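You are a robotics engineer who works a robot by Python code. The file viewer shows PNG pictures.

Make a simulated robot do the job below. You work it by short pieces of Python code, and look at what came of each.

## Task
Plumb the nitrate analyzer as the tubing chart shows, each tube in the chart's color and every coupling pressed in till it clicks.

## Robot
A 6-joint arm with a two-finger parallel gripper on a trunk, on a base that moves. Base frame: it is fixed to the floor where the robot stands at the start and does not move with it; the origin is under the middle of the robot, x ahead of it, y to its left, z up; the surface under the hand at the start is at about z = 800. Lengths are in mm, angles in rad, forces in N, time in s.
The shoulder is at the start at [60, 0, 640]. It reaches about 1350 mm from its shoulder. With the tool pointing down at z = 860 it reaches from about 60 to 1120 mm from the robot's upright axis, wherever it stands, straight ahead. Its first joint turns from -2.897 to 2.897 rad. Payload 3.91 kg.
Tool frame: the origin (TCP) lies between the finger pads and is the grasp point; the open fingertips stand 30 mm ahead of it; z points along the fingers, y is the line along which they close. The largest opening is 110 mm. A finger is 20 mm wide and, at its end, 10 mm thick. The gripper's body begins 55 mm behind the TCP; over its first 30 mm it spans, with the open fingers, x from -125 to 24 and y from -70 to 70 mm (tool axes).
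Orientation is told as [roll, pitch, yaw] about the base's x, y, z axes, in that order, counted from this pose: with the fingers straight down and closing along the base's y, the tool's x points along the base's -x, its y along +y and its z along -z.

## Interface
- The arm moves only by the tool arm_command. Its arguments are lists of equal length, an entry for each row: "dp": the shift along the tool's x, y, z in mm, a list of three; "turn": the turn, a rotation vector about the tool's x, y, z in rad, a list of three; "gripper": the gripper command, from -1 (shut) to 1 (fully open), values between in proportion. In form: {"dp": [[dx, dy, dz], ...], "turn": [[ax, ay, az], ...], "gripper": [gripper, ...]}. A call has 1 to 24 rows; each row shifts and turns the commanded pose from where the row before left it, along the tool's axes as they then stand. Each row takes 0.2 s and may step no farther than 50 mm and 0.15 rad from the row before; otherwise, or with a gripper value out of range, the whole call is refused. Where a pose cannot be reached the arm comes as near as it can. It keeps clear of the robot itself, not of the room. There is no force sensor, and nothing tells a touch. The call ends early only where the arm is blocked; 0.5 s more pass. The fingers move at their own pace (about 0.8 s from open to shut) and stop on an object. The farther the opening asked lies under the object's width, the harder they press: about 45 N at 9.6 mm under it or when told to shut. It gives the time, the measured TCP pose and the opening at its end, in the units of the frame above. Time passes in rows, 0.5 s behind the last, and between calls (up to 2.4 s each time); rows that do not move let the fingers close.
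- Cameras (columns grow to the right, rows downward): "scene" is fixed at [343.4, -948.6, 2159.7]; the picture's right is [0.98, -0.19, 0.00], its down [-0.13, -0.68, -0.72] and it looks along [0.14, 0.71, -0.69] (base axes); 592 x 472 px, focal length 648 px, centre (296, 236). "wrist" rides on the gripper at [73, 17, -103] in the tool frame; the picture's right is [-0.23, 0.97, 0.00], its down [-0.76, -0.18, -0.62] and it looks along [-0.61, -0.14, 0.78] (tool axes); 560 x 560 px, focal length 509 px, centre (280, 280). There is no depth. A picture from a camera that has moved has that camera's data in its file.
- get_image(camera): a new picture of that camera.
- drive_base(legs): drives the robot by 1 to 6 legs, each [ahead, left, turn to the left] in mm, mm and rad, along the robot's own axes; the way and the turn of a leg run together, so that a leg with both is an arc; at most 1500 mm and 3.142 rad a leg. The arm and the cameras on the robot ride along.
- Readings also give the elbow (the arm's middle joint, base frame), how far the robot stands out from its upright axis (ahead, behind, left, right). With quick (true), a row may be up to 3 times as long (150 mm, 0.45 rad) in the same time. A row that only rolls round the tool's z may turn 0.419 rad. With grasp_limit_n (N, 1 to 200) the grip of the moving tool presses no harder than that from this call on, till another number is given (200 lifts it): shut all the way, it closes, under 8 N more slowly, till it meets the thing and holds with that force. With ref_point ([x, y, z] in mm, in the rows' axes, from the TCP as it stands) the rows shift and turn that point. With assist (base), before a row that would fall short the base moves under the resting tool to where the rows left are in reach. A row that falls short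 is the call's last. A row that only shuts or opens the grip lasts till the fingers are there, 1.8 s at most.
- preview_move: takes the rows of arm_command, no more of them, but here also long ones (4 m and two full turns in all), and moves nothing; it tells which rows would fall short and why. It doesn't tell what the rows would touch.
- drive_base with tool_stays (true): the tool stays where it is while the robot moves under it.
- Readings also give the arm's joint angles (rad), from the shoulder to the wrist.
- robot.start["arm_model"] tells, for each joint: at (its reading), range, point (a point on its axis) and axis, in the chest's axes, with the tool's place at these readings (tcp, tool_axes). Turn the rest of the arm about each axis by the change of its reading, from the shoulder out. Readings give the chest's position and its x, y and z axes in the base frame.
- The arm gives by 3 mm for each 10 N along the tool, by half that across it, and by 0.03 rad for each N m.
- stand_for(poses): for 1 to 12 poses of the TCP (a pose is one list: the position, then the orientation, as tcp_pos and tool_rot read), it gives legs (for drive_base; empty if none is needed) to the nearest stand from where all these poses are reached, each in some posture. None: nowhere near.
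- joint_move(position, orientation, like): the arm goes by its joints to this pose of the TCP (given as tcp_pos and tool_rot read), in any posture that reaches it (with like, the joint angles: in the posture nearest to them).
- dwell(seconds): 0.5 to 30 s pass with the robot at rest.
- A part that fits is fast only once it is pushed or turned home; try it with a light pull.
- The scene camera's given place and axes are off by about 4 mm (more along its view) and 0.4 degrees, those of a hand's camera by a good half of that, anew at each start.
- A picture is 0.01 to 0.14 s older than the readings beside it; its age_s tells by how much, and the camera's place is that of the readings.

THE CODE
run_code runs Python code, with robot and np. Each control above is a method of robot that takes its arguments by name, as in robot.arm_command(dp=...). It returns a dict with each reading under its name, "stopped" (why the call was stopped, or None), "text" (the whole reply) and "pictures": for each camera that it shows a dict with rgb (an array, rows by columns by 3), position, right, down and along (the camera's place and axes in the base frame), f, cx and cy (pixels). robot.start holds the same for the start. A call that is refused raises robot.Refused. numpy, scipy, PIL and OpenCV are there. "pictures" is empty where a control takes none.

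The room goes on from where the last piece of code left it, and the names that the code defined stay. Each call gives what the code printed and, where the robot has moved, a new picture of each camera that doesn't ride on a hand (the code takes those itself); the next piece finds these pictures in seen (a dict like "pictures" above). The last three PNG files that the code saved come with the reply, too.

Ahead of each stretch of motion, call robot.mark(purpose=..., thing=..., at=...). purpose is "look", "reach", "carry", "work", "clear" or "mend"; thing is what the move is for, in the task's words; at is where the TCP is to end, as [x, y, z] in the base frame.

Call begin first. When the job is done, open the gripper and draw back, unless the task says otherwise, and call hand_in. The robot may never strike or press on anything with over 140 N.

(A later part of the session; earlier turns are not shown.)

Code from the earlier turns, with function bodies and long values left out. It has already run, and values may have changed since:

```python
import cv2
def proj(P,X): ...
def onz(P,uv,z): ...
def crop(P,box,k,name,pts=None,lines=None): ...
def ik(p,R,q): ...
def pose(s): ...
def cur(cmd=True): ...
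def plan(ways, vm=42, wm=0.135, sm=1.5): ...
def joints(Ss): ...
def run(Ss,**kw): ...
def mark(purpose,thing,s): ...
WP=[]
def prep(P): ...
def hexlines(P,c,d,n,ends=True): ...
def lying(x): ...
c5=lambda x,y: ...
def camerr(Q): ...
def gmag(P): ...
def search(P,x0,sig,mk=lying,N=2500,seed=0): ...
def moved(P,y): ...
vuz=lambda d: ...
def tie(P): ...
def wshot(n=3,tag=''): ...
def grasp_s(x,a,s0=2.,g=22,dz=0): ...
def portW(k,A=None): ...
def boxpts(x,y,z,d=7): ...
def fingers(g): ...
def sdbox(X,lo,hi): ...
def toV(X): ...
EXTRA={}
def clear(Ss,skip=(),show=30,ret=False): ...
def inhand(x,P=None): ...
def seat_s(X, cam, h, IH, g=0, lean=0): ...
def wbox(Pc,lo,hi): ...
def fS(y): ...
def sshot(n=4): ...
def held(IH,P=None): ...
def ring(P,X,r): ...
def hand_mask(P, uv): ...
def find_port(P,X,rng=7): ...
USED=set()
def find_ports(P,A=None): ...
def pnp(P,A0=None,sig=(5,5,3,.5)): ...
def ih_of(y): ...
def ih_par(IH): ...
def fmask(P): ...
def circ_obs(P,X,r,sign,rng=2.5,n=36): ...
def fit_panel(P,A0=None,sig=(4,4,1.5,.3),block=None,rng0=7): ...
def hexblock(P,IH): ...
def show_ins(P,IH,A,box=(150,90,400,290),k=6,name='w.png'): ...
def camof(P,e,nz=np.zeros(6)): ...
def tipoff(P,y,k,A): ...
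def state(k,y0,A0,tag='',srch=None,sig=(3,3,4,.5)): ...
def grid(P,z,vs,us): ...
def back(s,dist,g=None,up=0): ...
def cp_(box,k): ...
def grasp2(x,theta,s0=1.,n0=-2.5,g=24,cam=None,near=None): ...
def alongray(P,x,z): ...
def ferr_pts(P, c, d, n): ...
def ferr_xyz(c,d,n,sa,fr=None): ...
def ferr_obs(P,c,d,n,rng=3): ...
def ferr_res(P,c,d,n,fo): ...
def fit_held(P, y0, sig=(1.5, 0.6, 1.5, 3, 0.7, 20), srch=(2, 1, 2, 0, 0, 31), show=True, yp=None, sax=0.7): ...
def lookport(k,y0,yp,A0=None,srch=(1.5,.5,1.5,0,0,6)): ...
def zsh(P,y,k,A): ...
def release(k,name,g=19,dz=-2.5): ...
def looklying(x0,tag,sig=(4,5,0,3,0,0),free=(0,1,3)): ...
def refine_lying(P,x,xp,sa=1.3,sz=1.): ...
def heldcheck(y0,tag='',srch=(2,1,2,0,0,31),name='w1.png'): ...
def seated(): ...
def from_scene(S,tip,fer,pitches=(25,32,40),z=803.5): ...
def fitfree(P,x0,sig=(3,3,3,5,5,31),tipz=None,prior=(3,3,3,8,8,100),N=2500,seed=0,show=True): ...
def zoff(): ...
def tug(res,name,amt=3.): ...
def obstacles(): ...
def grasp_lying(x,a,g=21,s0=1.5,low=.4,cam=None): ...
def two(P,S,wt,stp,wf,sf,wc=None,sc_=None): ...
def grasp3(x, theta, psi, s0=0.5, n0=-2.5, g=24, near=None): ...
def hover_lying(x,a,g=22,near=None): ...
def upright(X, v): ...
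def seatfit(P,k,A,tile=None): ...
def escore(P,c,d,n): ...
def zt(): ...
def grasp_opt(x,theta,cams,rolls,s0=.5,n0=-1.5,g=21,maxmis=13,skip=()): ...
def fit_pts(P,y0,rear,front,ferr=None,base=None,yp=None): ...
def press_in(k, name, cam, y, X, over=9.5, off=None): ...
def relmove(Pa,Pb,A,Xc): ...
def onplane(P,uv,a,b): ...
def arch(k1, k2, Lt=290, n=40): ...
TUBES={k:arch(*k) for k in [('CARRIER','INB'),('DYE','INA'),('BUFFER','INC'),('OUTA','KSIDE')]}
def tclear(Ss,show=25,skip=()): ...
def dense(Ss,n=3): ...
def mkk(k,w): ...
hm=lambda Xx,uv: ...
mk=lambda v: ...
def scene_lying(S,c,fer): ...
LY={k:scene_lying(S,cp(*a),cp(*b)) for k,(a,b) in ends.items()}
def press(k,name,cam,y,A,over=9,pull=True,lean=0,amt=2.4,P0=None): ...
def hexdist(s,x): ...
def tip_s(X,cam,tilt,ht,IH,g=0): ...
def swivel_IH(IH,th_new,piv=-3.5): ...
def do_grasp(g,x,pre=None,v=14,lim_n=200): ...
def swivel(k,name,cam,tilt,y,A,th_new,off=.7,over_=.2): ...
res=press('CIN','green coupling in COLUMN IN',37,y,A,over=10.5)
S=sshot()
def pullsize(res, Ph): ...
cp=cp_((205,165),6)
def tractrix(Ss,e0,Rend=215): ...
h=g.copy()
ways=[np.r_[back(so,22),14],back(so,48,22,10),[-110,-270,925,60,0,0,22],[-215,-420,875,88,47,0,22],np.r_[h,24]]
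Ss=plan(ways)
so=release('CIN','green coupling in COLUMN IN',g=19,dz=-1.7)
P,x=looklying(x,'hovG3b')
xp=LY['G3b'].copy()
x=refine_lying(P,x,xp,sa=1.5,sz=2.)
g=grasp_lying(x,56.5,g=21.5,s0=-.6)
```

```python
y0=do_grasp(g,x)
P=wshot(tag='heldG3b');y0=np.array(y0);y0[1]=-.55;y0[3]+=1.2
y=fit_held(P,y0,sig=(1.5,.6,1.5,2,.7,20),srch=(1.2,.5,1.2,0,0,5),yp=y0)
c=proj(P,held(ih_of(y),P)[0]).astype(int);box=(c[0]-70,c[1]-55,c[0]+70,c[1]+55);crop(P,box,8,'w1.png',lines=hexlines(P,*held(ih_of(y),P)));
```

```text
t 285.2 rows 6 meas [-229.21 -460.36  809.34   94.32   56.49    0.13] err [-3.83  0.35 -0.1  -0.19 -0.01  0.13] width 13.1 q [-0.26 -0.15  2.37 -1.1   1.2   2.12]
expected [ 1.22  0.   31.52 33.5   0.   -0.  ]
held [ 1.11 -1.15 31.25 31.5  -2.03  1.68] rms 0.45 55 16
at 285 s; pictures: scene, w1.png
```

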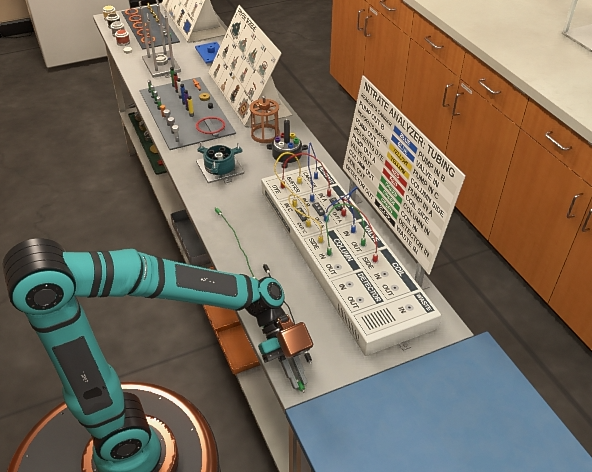

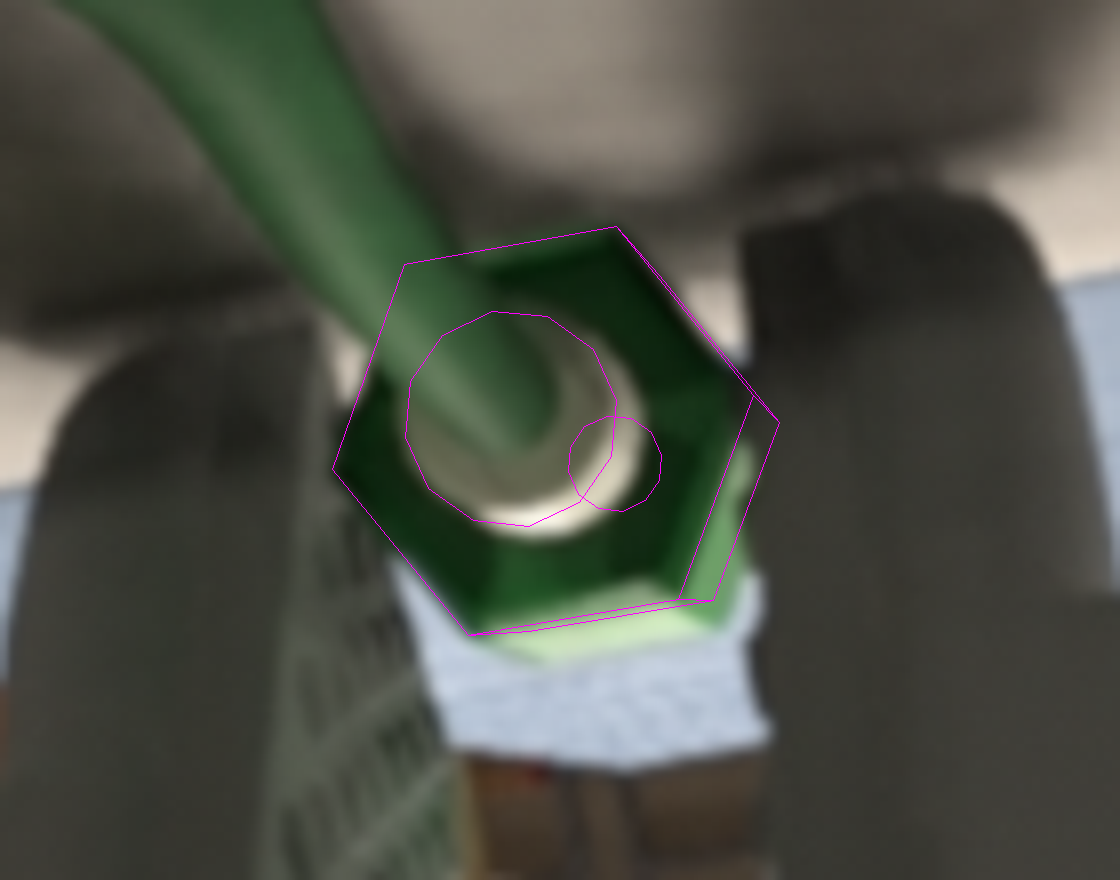

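```python
cp=cp_(box[:2],8);yp=np.array([1.2,-.55,30.9,34.5,0,1.])
y=fit_pts(P,yp,rear=np.array([cp(335,462),cp(470,637),cp(672,603),cp(615,228)]),front=np.array([cp(545,664),cp(728,628)]),ferr=cp(497,402),base=cp(537,432))
y=fit_held(P,y,sig=(1,.4,1,1.,.7,5),srch=None,yp=yp);crop(P,box,8,'w1.png',lines=hexlines(P,*held(ih_of(y),P)))
yH=y.copy();IH=ih_of(yH);X=portW('KIN');hv=seat_s(X,60,17,IH,lean=1.5)
c=cur()
ways=[[c[0]+2,c[1]-5,c[2]+35,94,52,0,0,32],[-205,-500,930,92,35,0,0],[-110,-545,1010,90,10,0,0],[20,-520,995,84,-15,0,0],[85,-380,940,68,-30,0,0],[hv[0]-8,hv[1]-26,hv[2]+16,61,-33,0,0,36],np.r_[hv,20]]
Ss=plan(ways,vm=46);print(len(Ss),np.abs(joints(Ss)).max(0));clear(dense(Ss)[3:]);tclear(dense(Ss)[3:],show=30);clear([seat_s(X,60,0,IH,lean=1.5)]);tractrix(Ss,(-252,-128))
```

```text
[ 0.61 -0.95 30.79 35.07 -0.68  1.61] [-0.74  1.35 -0.92 -0.32  0.51 -0.69  0.08 -0.12  0.02 -0.89  0.24  0.79  0.1  -0.11  0.48  0.08  0.24 -0.68]
held [ 0.61 -0.83 30.73 34.84 -0.52  2.67] rms 0.35 56 14
20 [0.24 0.25 2.35 1.08 1.59 2.08]
clear: [(18.4, 'fing', 'table', 0), (22.2, 'fing', 'analyzer', 56), (24.1, 'copper', 'analyzer', 56)]
tubes: []
clear: [(5.2, 'fing', 'analyzer', 0), (7.1, 'copper', 'analyzer', 0)]
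free end [[-251.0, -140.0], [-248.0, -169.0], [-236.0, -250.0], [-205.0, -339.0], [-173.0, -380.0], [-161.0, -389.0], [-149.0, -389.0], [-124.0, -381.0]] -> [-111. -376.] distance 252
at 285 s; pictures: w1.png
```

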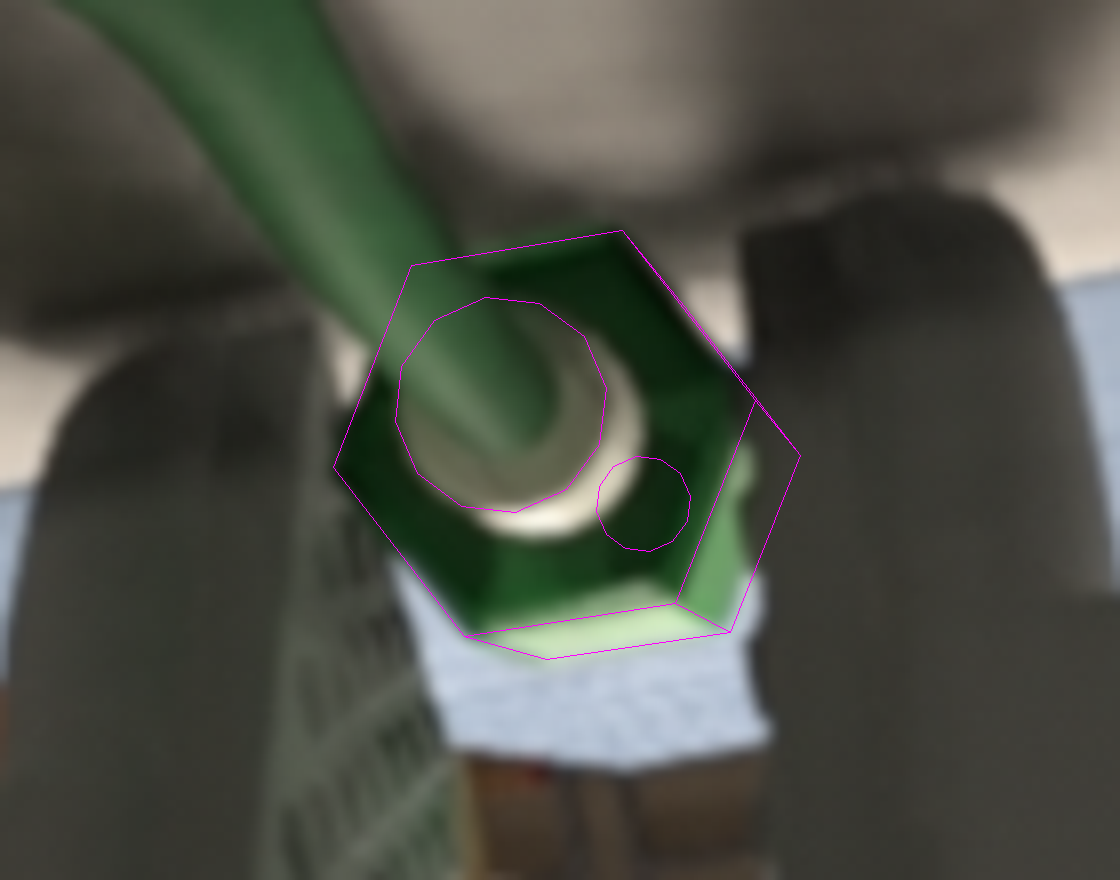

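```python
ways=[[c[0]+2,c[1],c[2]+35,94,52,0,0,32],[-200,-470,930,92,35,0,0],[-110,-490,1005,90,10,0,0],[20,-470,990,84,-15,0,0],[85,-365,940,68,-30,0,0],[hv[0]-8,hv[1]-26,hv[2]+16,61,-33,0,0,36],np.r_[hv,20]]
Ss=plan(ways,vm=46);print(len(Ss),np.abs(joints(Ss)).max(0));clear(dense(Ss)[3:]);tractrix(Ss,(-252,-128))
mark('carry','green tube to COIL IN',hv)
run(Ss)
P,y,A=lookport('KIN',yH,yH,srch=(.6,.3,.6,0,0,3))
```

```text
19 [0.25 0.23 2.35 1.08 1.56 2.08]
clear: [(17.8, 'fing', 'table', 0), (22.2, 'fing', 'analyzer', 53), (24.1, 'copper', 'analyzer', 53), (29.9, 'cam', 'table', 0)]
free end [[-251.0, -140.0], [-250.0, -152.0], [-243.0, -199.0], [-221.0, -266.0], [-193.0, -312.0], [-164.0, -338.0], [-156.0, -341.0], [-142.0, -340.0], [-129.0, -337.0]] -> [-127. -337.] distance 252
t 289.5 rows 19 meas [ 111.67 -262.75  889.01   60.01  -33.23    0.  ] err [-1.5  -2.15  0.33  0.01  0.11  0.  ] width 13.1 q [-0.09  0.22  1.65  0.61  1.1   1.72]
held [ 0.96 -0.76 30.25 35.22 -0.22  2.12] rms 0.45 57 16
panel [  7.71   1.88 862.24  -0.39] holes ['DIN'] rings {'KIN': (6, 11.02), 'KOUT': (16, 10.99), 'DIN': (33, 11.15)}
tip, shoulder [-2.36 -1.1   6.37] [-2.16 -0.84 16.36]
at 290 s; pictures: scene, w.png, w1.png
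```

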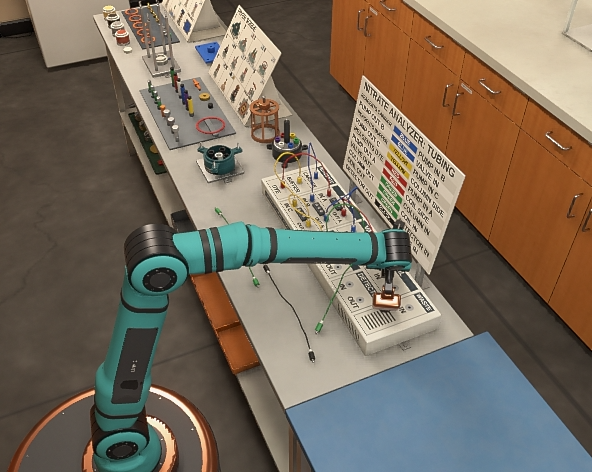

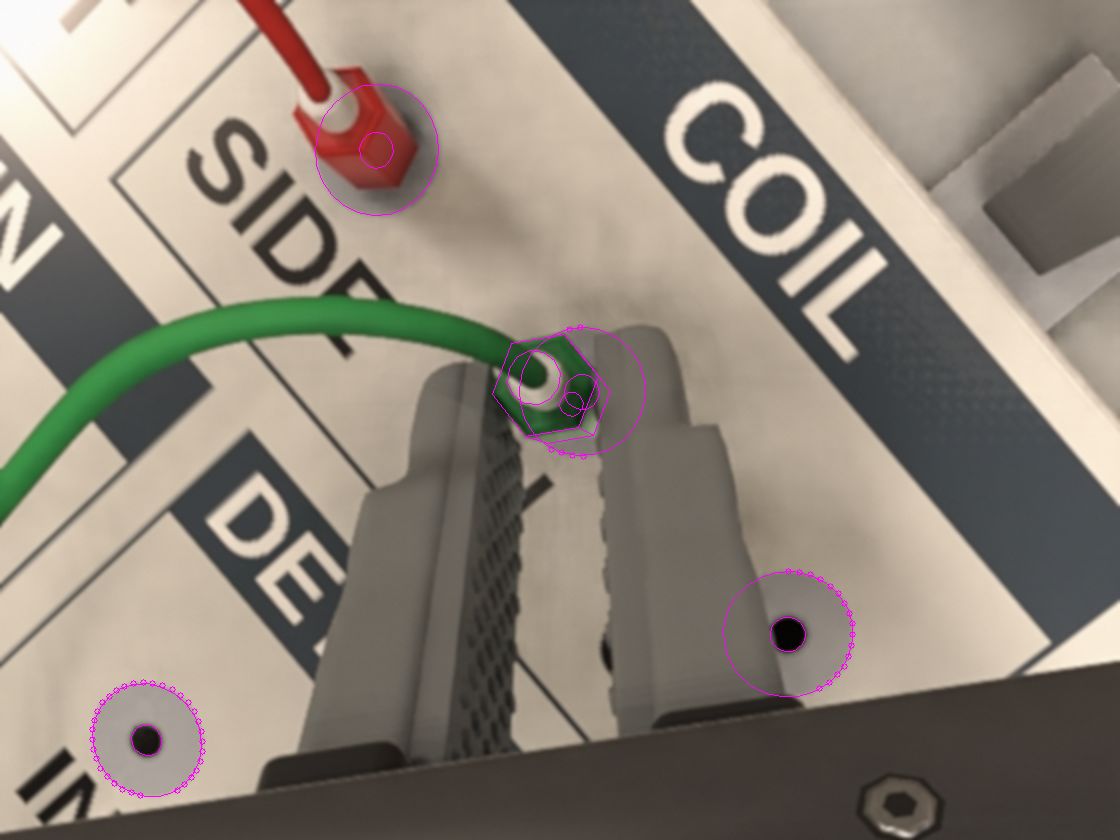

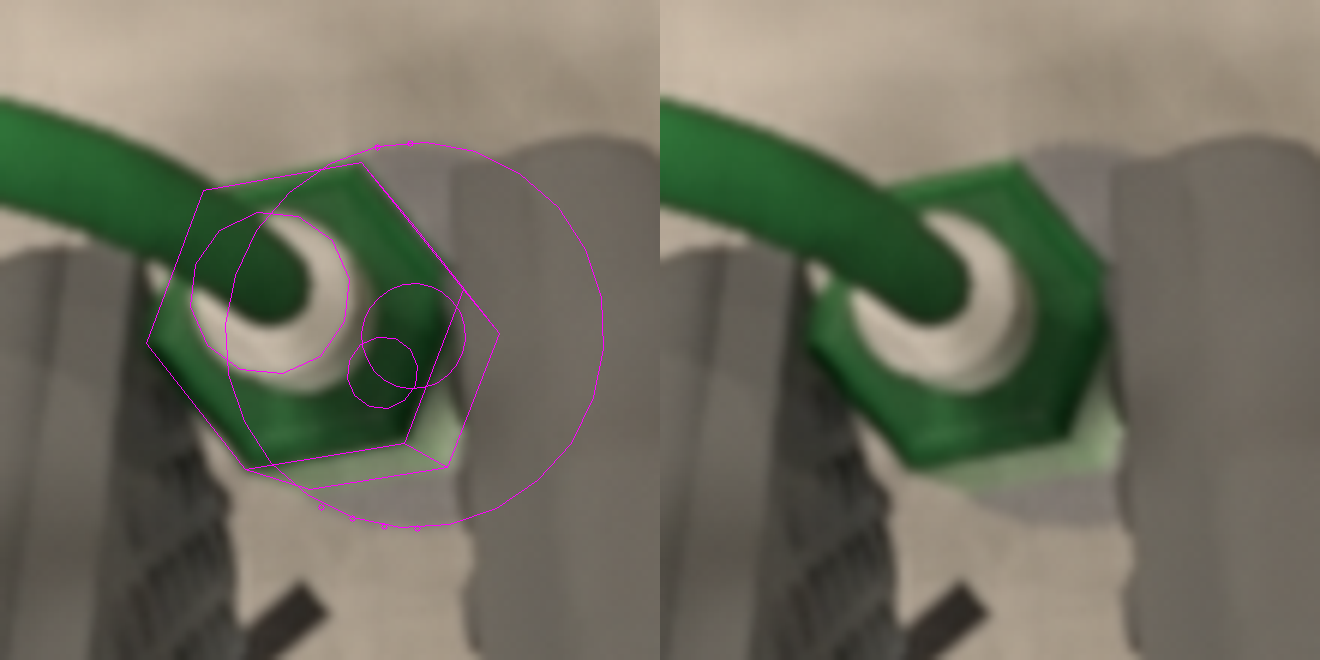

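```python
Phov=P
res=press('KIN','green coupling in COIL IN',60,y,A,over=10,lean=2.0,amt=2.8)
if 'P2' in res: print('hand against its command at the pull:',pullsize(res,Phov))
S=sshot();crop(S,(285,280,365,370),12,'w1.png');
```

```text
t 290.9 rows 6 meas [ 112.51 -261.97  870.27   59.99  -34.15   -0.28] err [-2.83 -2.23  8.12 -0.01 -0.93 -0.28] width 13.1 q [-0.09  0.23  1.68  0.63  1.07  1.69]
held [ 1.24 -0.71 29.69 35.32 -0.27  2.  ] rms 0.32 59 17
panel [  7.95   2.09 855.28  -0.45] holes ['DIN'] rings {'KOUT': (10, 10.97), 'DIN': (23, 11.18)}
PRESSED give by reading 7.5, by picture 7.0; shoulder -2.8 by picture [ -0.21  -0.48 -12.57] [ 0.02 -0.19 -2.58]
t 291.7 rows 3 meas [ 113.09 -261.86  869.79   59.99  -33.17    0.05] err [-2.25 -2.12 -2.41 -0.01  0.05  0.05] width 13.1 q [-0.09  0.23  1.67  0.61  1.08  1.71]
PULLED: hand held down by 3.2, moved [ 0.05  0.05  0.06 -0.57  0.73  0.  ]
hand against its command at the pull: [ 0.14  0.05 -2.09  0.06  0.1   0.03]
at 292 s; pictures: scene, w.png, w1.png
```

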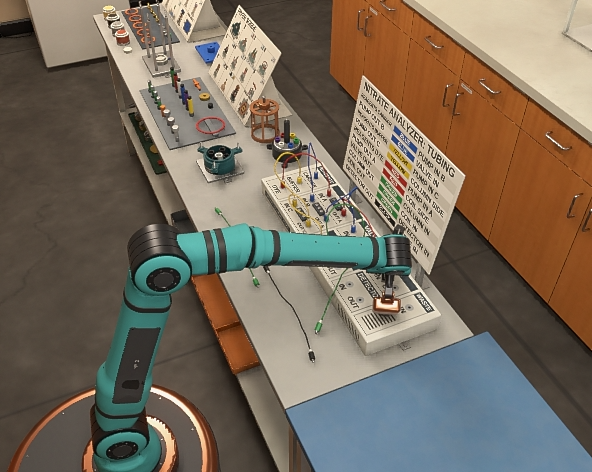

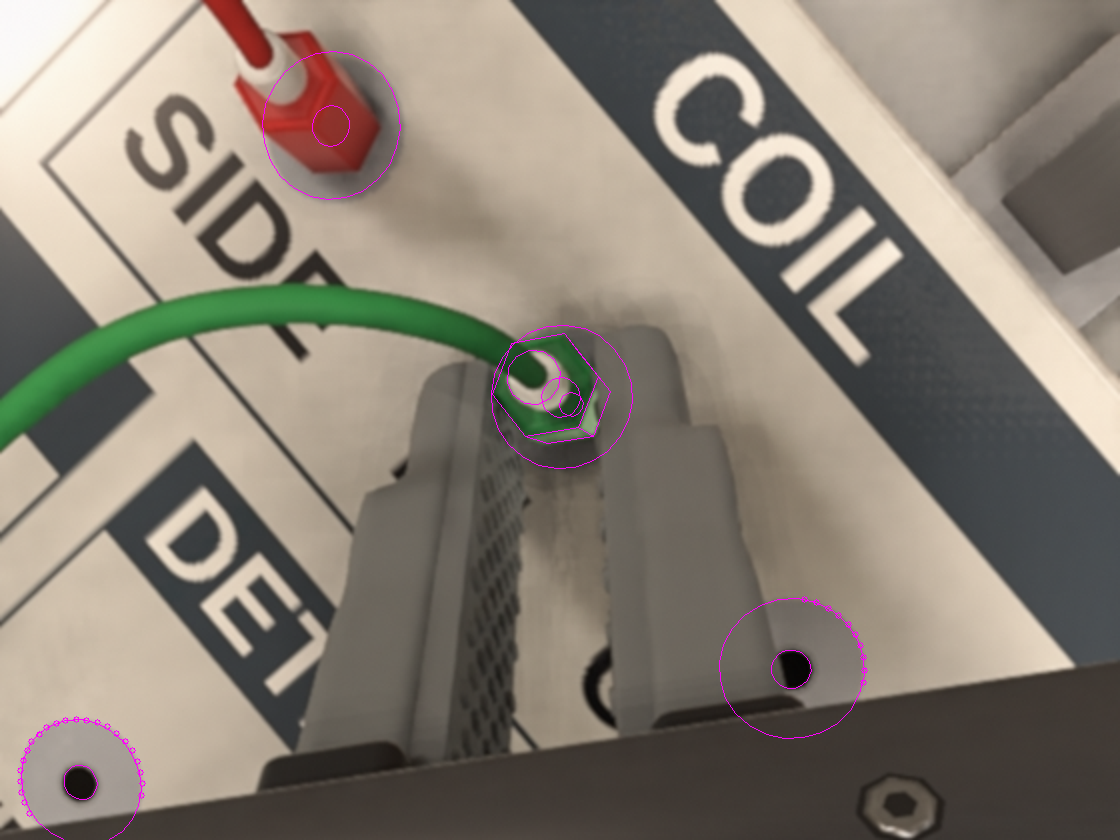

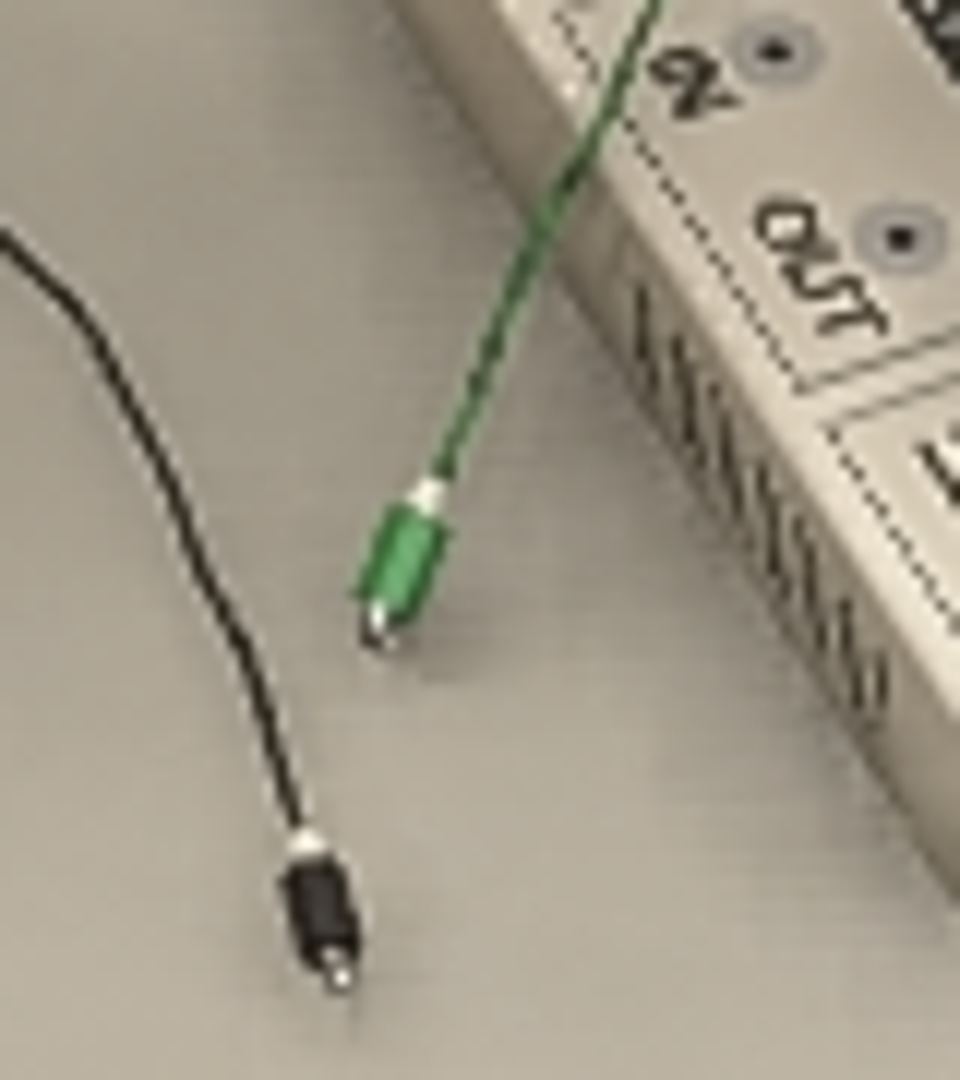

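```python
USED.add('KIN');seated()
cp=cp_((285,280),12);c_=from_scene(S,cp(372,640),cp(432,478),pitches=(15,25,35),z=803)
LY['Kb']=scene_lying(S,cp(322,912),cp(306,845));print(LY['Kb']);k='Kb';EXTRA[k]=([LY[k][0]-7.5,LY[k][1]-20,800],[LY[k][0]+7.5,LY[k][1]+20,813.5])
x0=c_[1].copy();x0[2]-=1;x0[0]+=2.5
g=grasp2(x0,42,s0=-.5,n0=-2,g=22,near=60);h=back(g,34);print(g);clear([g])
so=cur();so[2]-=2.6;so[6]=19
ways=[np.r_[back(so,22),14],np.r_[back(so,50,22,6),30],[30,-325,950,54,-12,0,22],[-75,-322,925,47,14,0,22],np.r_[back(g,65),36],np.r_[h,24]]
Ss=plan(ways);print(len(Ss),np.abs(joints(Ss)).max(0));clear(dense(Ss)[6:]);tclear(dense(Ss)[3:])
so=release('KIN','green coupling in COIL IN',g=19,dz=-2.6)
mark('reach','green tube, free coupling',g)
run(plan(ways))
P=wshot(tag='hovG3a');crop(P,(0,0,560,420),2,'w.png',lines=hexlines(P,*lying(x0)))
x=fitfree(P,x0,sig=(3,3,2,5,7,31),tipz=zt())
```

```text
[-111.11 -313.98  807.97  225.21   15.      0.  ] len 40.6
[-111.53 -315.52  811.65  222.61   25.      0.  ] len 38.1
[-112.49 -317.57  814.95  219.42   35.      0.  ] len 37.4
[-166.74 -391.44  806.6   255.67    0.      0.  ]
[-108.08 -314.65  809.04   42.61   23.      0.     22.  ]
clear: [(4.1, 'fing', 'table', 0), (16.9, 'palm', 'analyzer', 0), (25.8, 'fing', 'analyzer', 0)]
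14 [0.28 0.24 1.86 0.61 1.54 2.51]
clear: [(2.9, 'fing', 'KIN', 0), (25.6, 'fing', 'analyzer', 32), (28.3, 'copper', 'analyzer', 0)]
tubes: []
t 292.4 rows 2 meas [ 111.19 -261.85  870.84   60.11  -33.35    0.14] err [-4.15 -2.1   1.24  0.11 -0.13  0.14] width 19.5 q [-0.09  0.23  1.67  0.62  1.08  1.71]
t 295.6 rows 14 meas [-100.85 -305.24  840.32   42.41   22.69   -0.11] err [-2.55  0.42 -0.02 -0.2  -0.31 -0.11] width 22.5 q [-0.28  0.1   1.86 -0.25  1.49  2.52]
free [-110.62 -316.75  812.06  217.77   30.11  -21.06] rms 0.5 61 17 score 6.52
at 296 s; pictures: scene, w.png, w1.png
```

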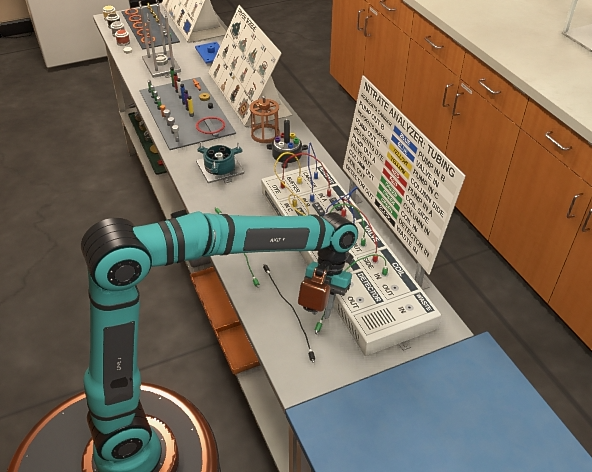

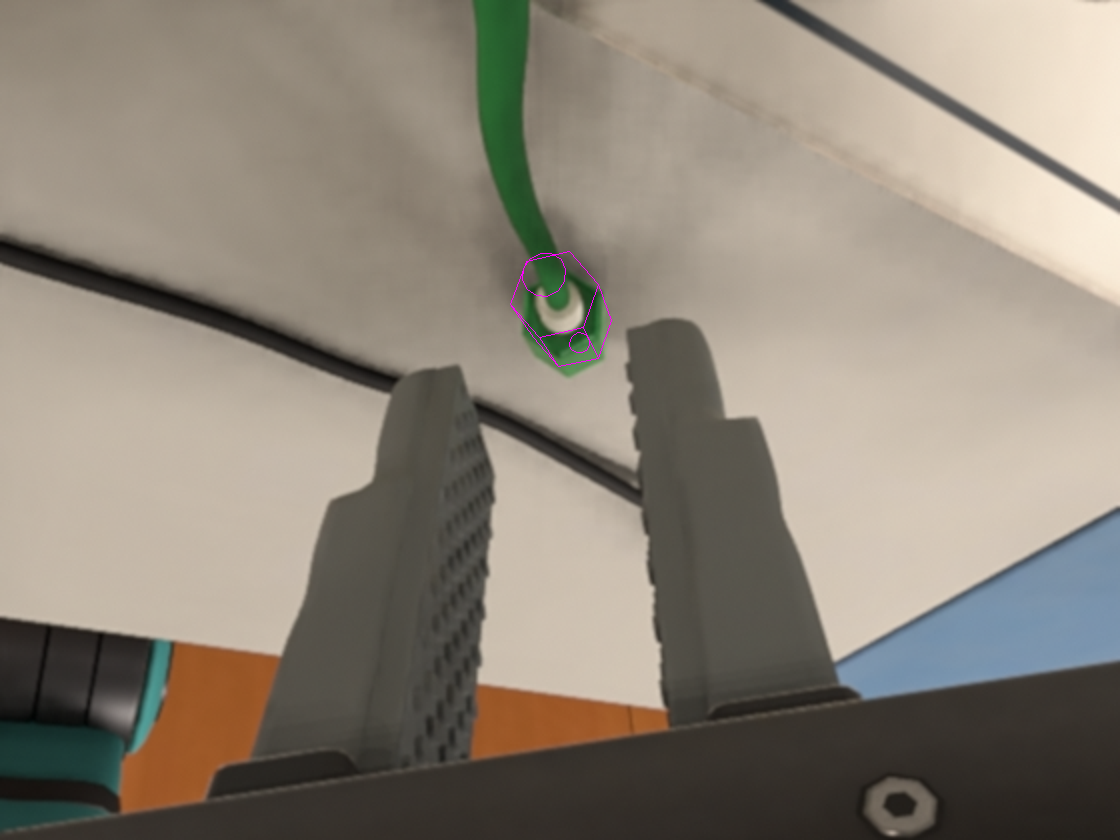

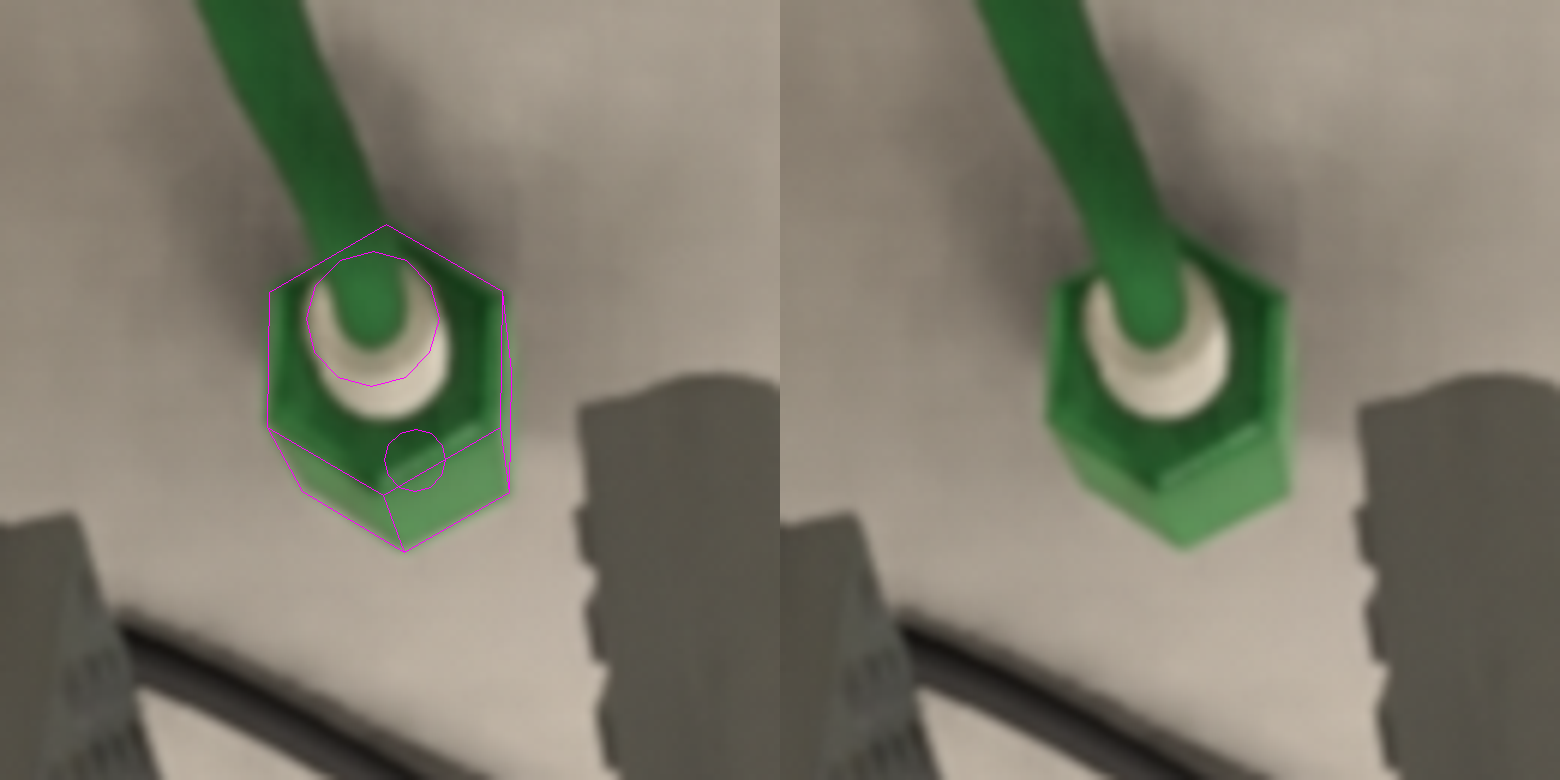

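```python
g=grasp2(x,40,s0=-.7,n0=-2,g=21,near=42);print(g);clear([g])
y0=do_grasp(g,x,v=14);y0=np.array(y0);y0[5]=-29
P,y=heldcheck(y0,'heldG3a',name='h.png',srch=(1.5,.7,1.5,2,0,8))
```

```text
[-109.35 -315.77  810.68   37.77   19.89    0.     21.  ]
clear: [(6.3, 'fing', 'table', 0), (21.4, 'palm', 'analyzer', 0)]
t 297.4 rows 6 meas [-112.48 -315.35  810.43   37.57   19.54    0.11] err [-3.14  0.41 -0.25 -0.19 -0.35  0.11] width 11.7 q [-0.24  0.09  1.93 -0.2   1.41  2.56]
expected [ -1.98  -0.    29.25  40.     0.   -21.06]
held [ -2.32  -0.92  29.16  41.4    0.44 -23.87] rms 0.52 32 16
at 297 s; pictures: scene, h.png
```

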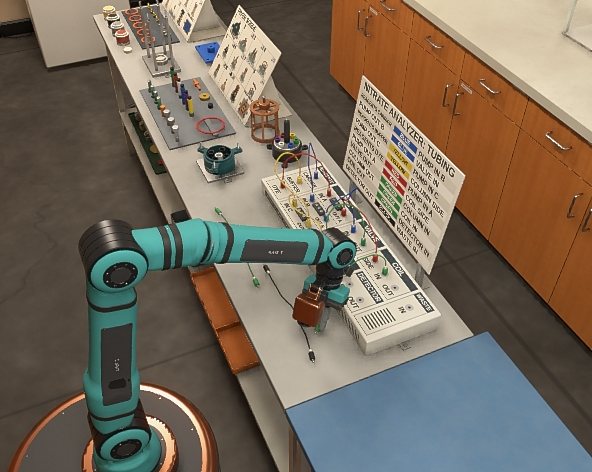

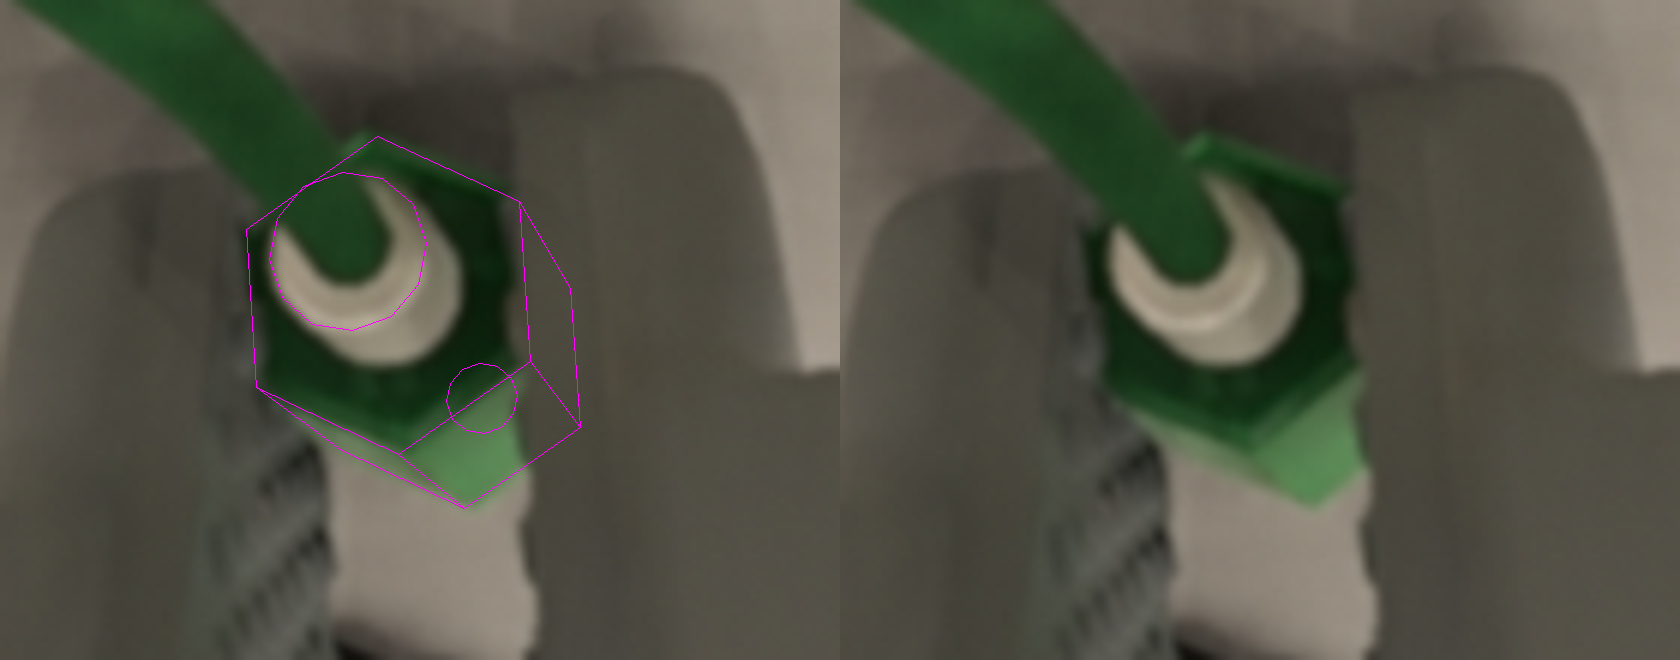

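```python
yH=y.copy();IH=ih_of(yH);X=portW('COUT');hv=seat_s(X,32,17,IH);hv[0]+=.6;hv[1]+=.7
c=cur()
ways=[[c[0],c[1]+2,c[2]+38,38,14,0,0,28],[-85,-280,900,36,-10,0,0],[-25,-212,918,33,-36,0,0],np.r_[hv[0]-2,hv[1]-2,hv[2]+10,hv[3:],28],np.r_[hv,18]]
Ss=plan(ways);print(len(Ss),np.abs(joints(Ss)).max(0));clear(dense(Ss)[3:]);tclear(dense(Ss)[3:],show=30);clear([seat_s(X,32,0,IH)])
mark('carry','green tube to COLUMN OUT',hv)
run(Ss)
P,y,A=lookport('COUT',yH,yH,srch=(.6,.3,.6,0,0,3))
```

```text
12 [0.25 0.1  2.01 0.62 1.41 2.55]
clear: [(21.7, 'fing', 'analyzer', 32), (22.7, 'fing', 'table', 0), (28.5, 'fing', 'CIN', 32)]
tubes: []
clear: [(4.7, 'fing', 'analyzer', 0), (29.0, 'fing', 'CIN', 0)]
t 300.5 rows 12 meas [   8.93 -182.68  889.25   32.15  -41.54    0.17] err [-2.3  -0.06 -0.05  0.15 -0.14  0.17] width 11.5 q [-0.25 -0.05  2.02  0.63  0.62  2.19]
held [ -2.04  -0.9   28.94  41.76  -0.2  -25.91] rms 0.48 33 18
panel [  7.03   0.98 863.71  -0.44] holes ['DIN'] rings {'COUT': (4, 11.01), 'DIN': (36, 11.02)}
tip, shoulder [-0.88  1.    4.64] [-0.81  1.   14.64]
at 301 s; pictures: scene, w.png, w1.png
```

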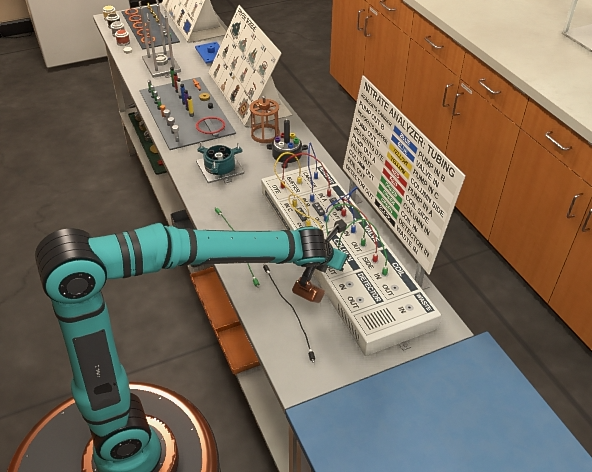

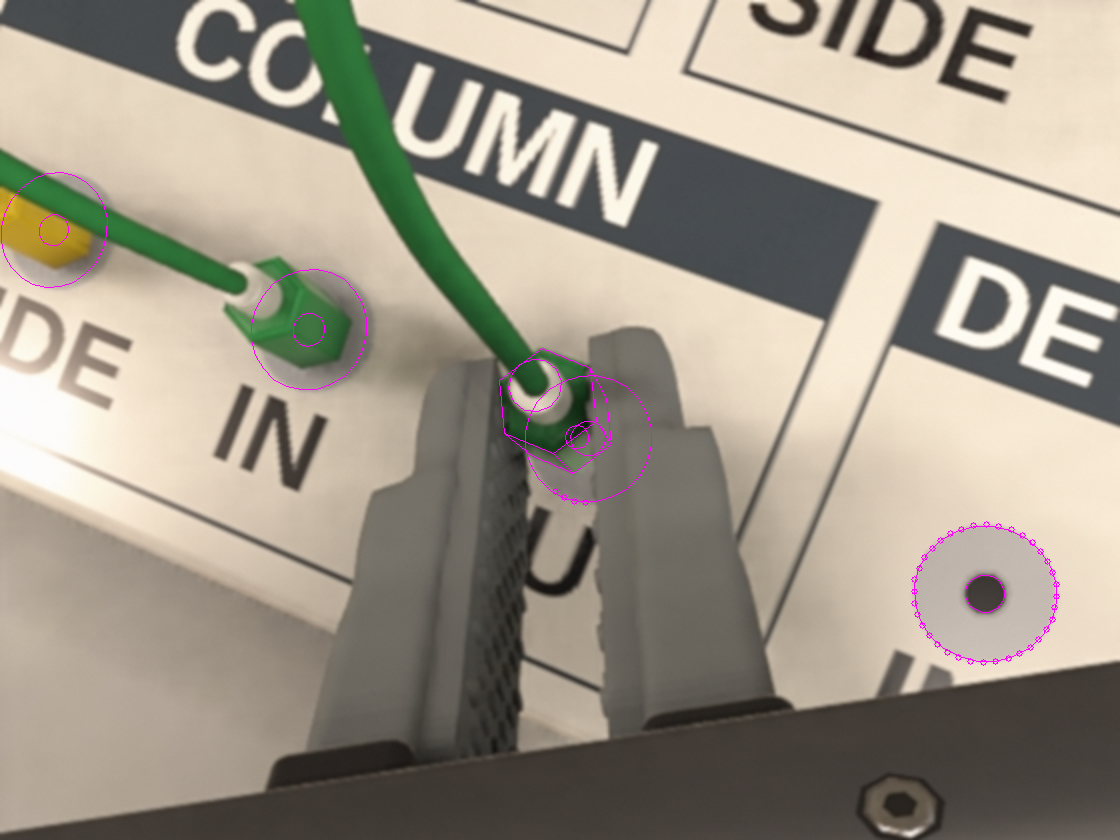

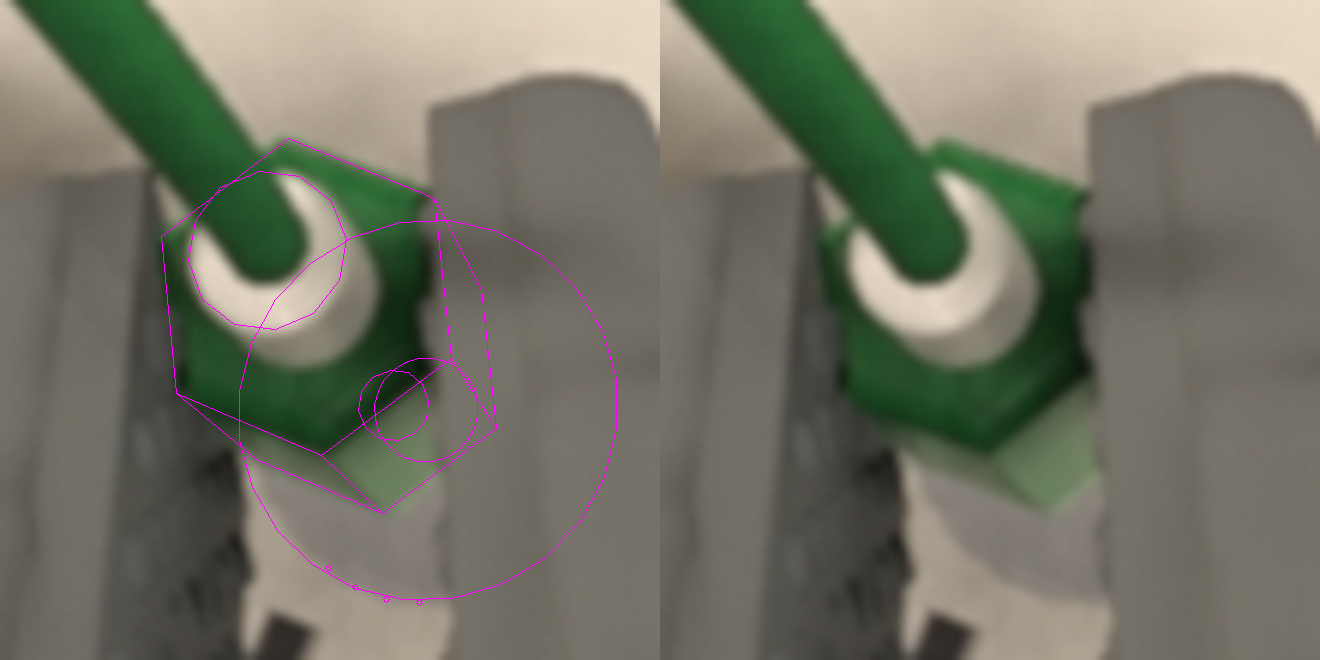

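```python
Phov=P;t1=seatfit(P,'CIN',A)
res=press('COUT','green coupling in COLUMN OUT',32,y,A,over=11,amt=2.9)
if 'P2' in res: print('hand against its command at the pull:',pullsize(res,Phov))
S=sshot();crop(S,(205,165,445,405),6,'w1.png');
```

```text
CIN      in hovCOUT      height 0.7 lean (-0.5,0.4) ring pts 48 shift [ 0.22 -1.41] view 26 deg edges 71
t 302.0 rows 6 meas [  10.06 -184.49  870.79   31.5   -42.8    -0.17] err [-1.93 -0.83  7.87 -0.5  -1.04 -0.17] width 11.5 q [-0.25 -0.04  2.05  0.69  0.57  2.12]
held [ -2.    -0.77  28.53  42.54   0.07 -28.01] rms 0.42 34 19
panel [  7.14   0.88 856.15  -0.43] holes ['DIN'] rings {'DIN': (31, 11.0)}
PRESSED give by reading 7.6, by picture 7.6; shoulder -3.4 by picture [ -0.49  -0.34 -13.86] [-0.38 -0.26 -3.86]
t 302.8 rows 3 meas [  10.27 -184.3   870.93   31.71  -42.06    0.13] err [-1.72 -0.64 -2.46 -0.29 -0.3   0.13] width 11.5 q [-0.25 -0.04  2.04  0.67  0.58  2.15]
PULLED: hand held down by 3.1, moved [ 0.05  0.    0.   -0.28  0.84  0.07]
hand against its command at the pull: [ 0.51  0.16 -2.18  0.04 -0.16 -0.47]
at 303 s; pictures: scene, t.png, w.png, w1.png
```

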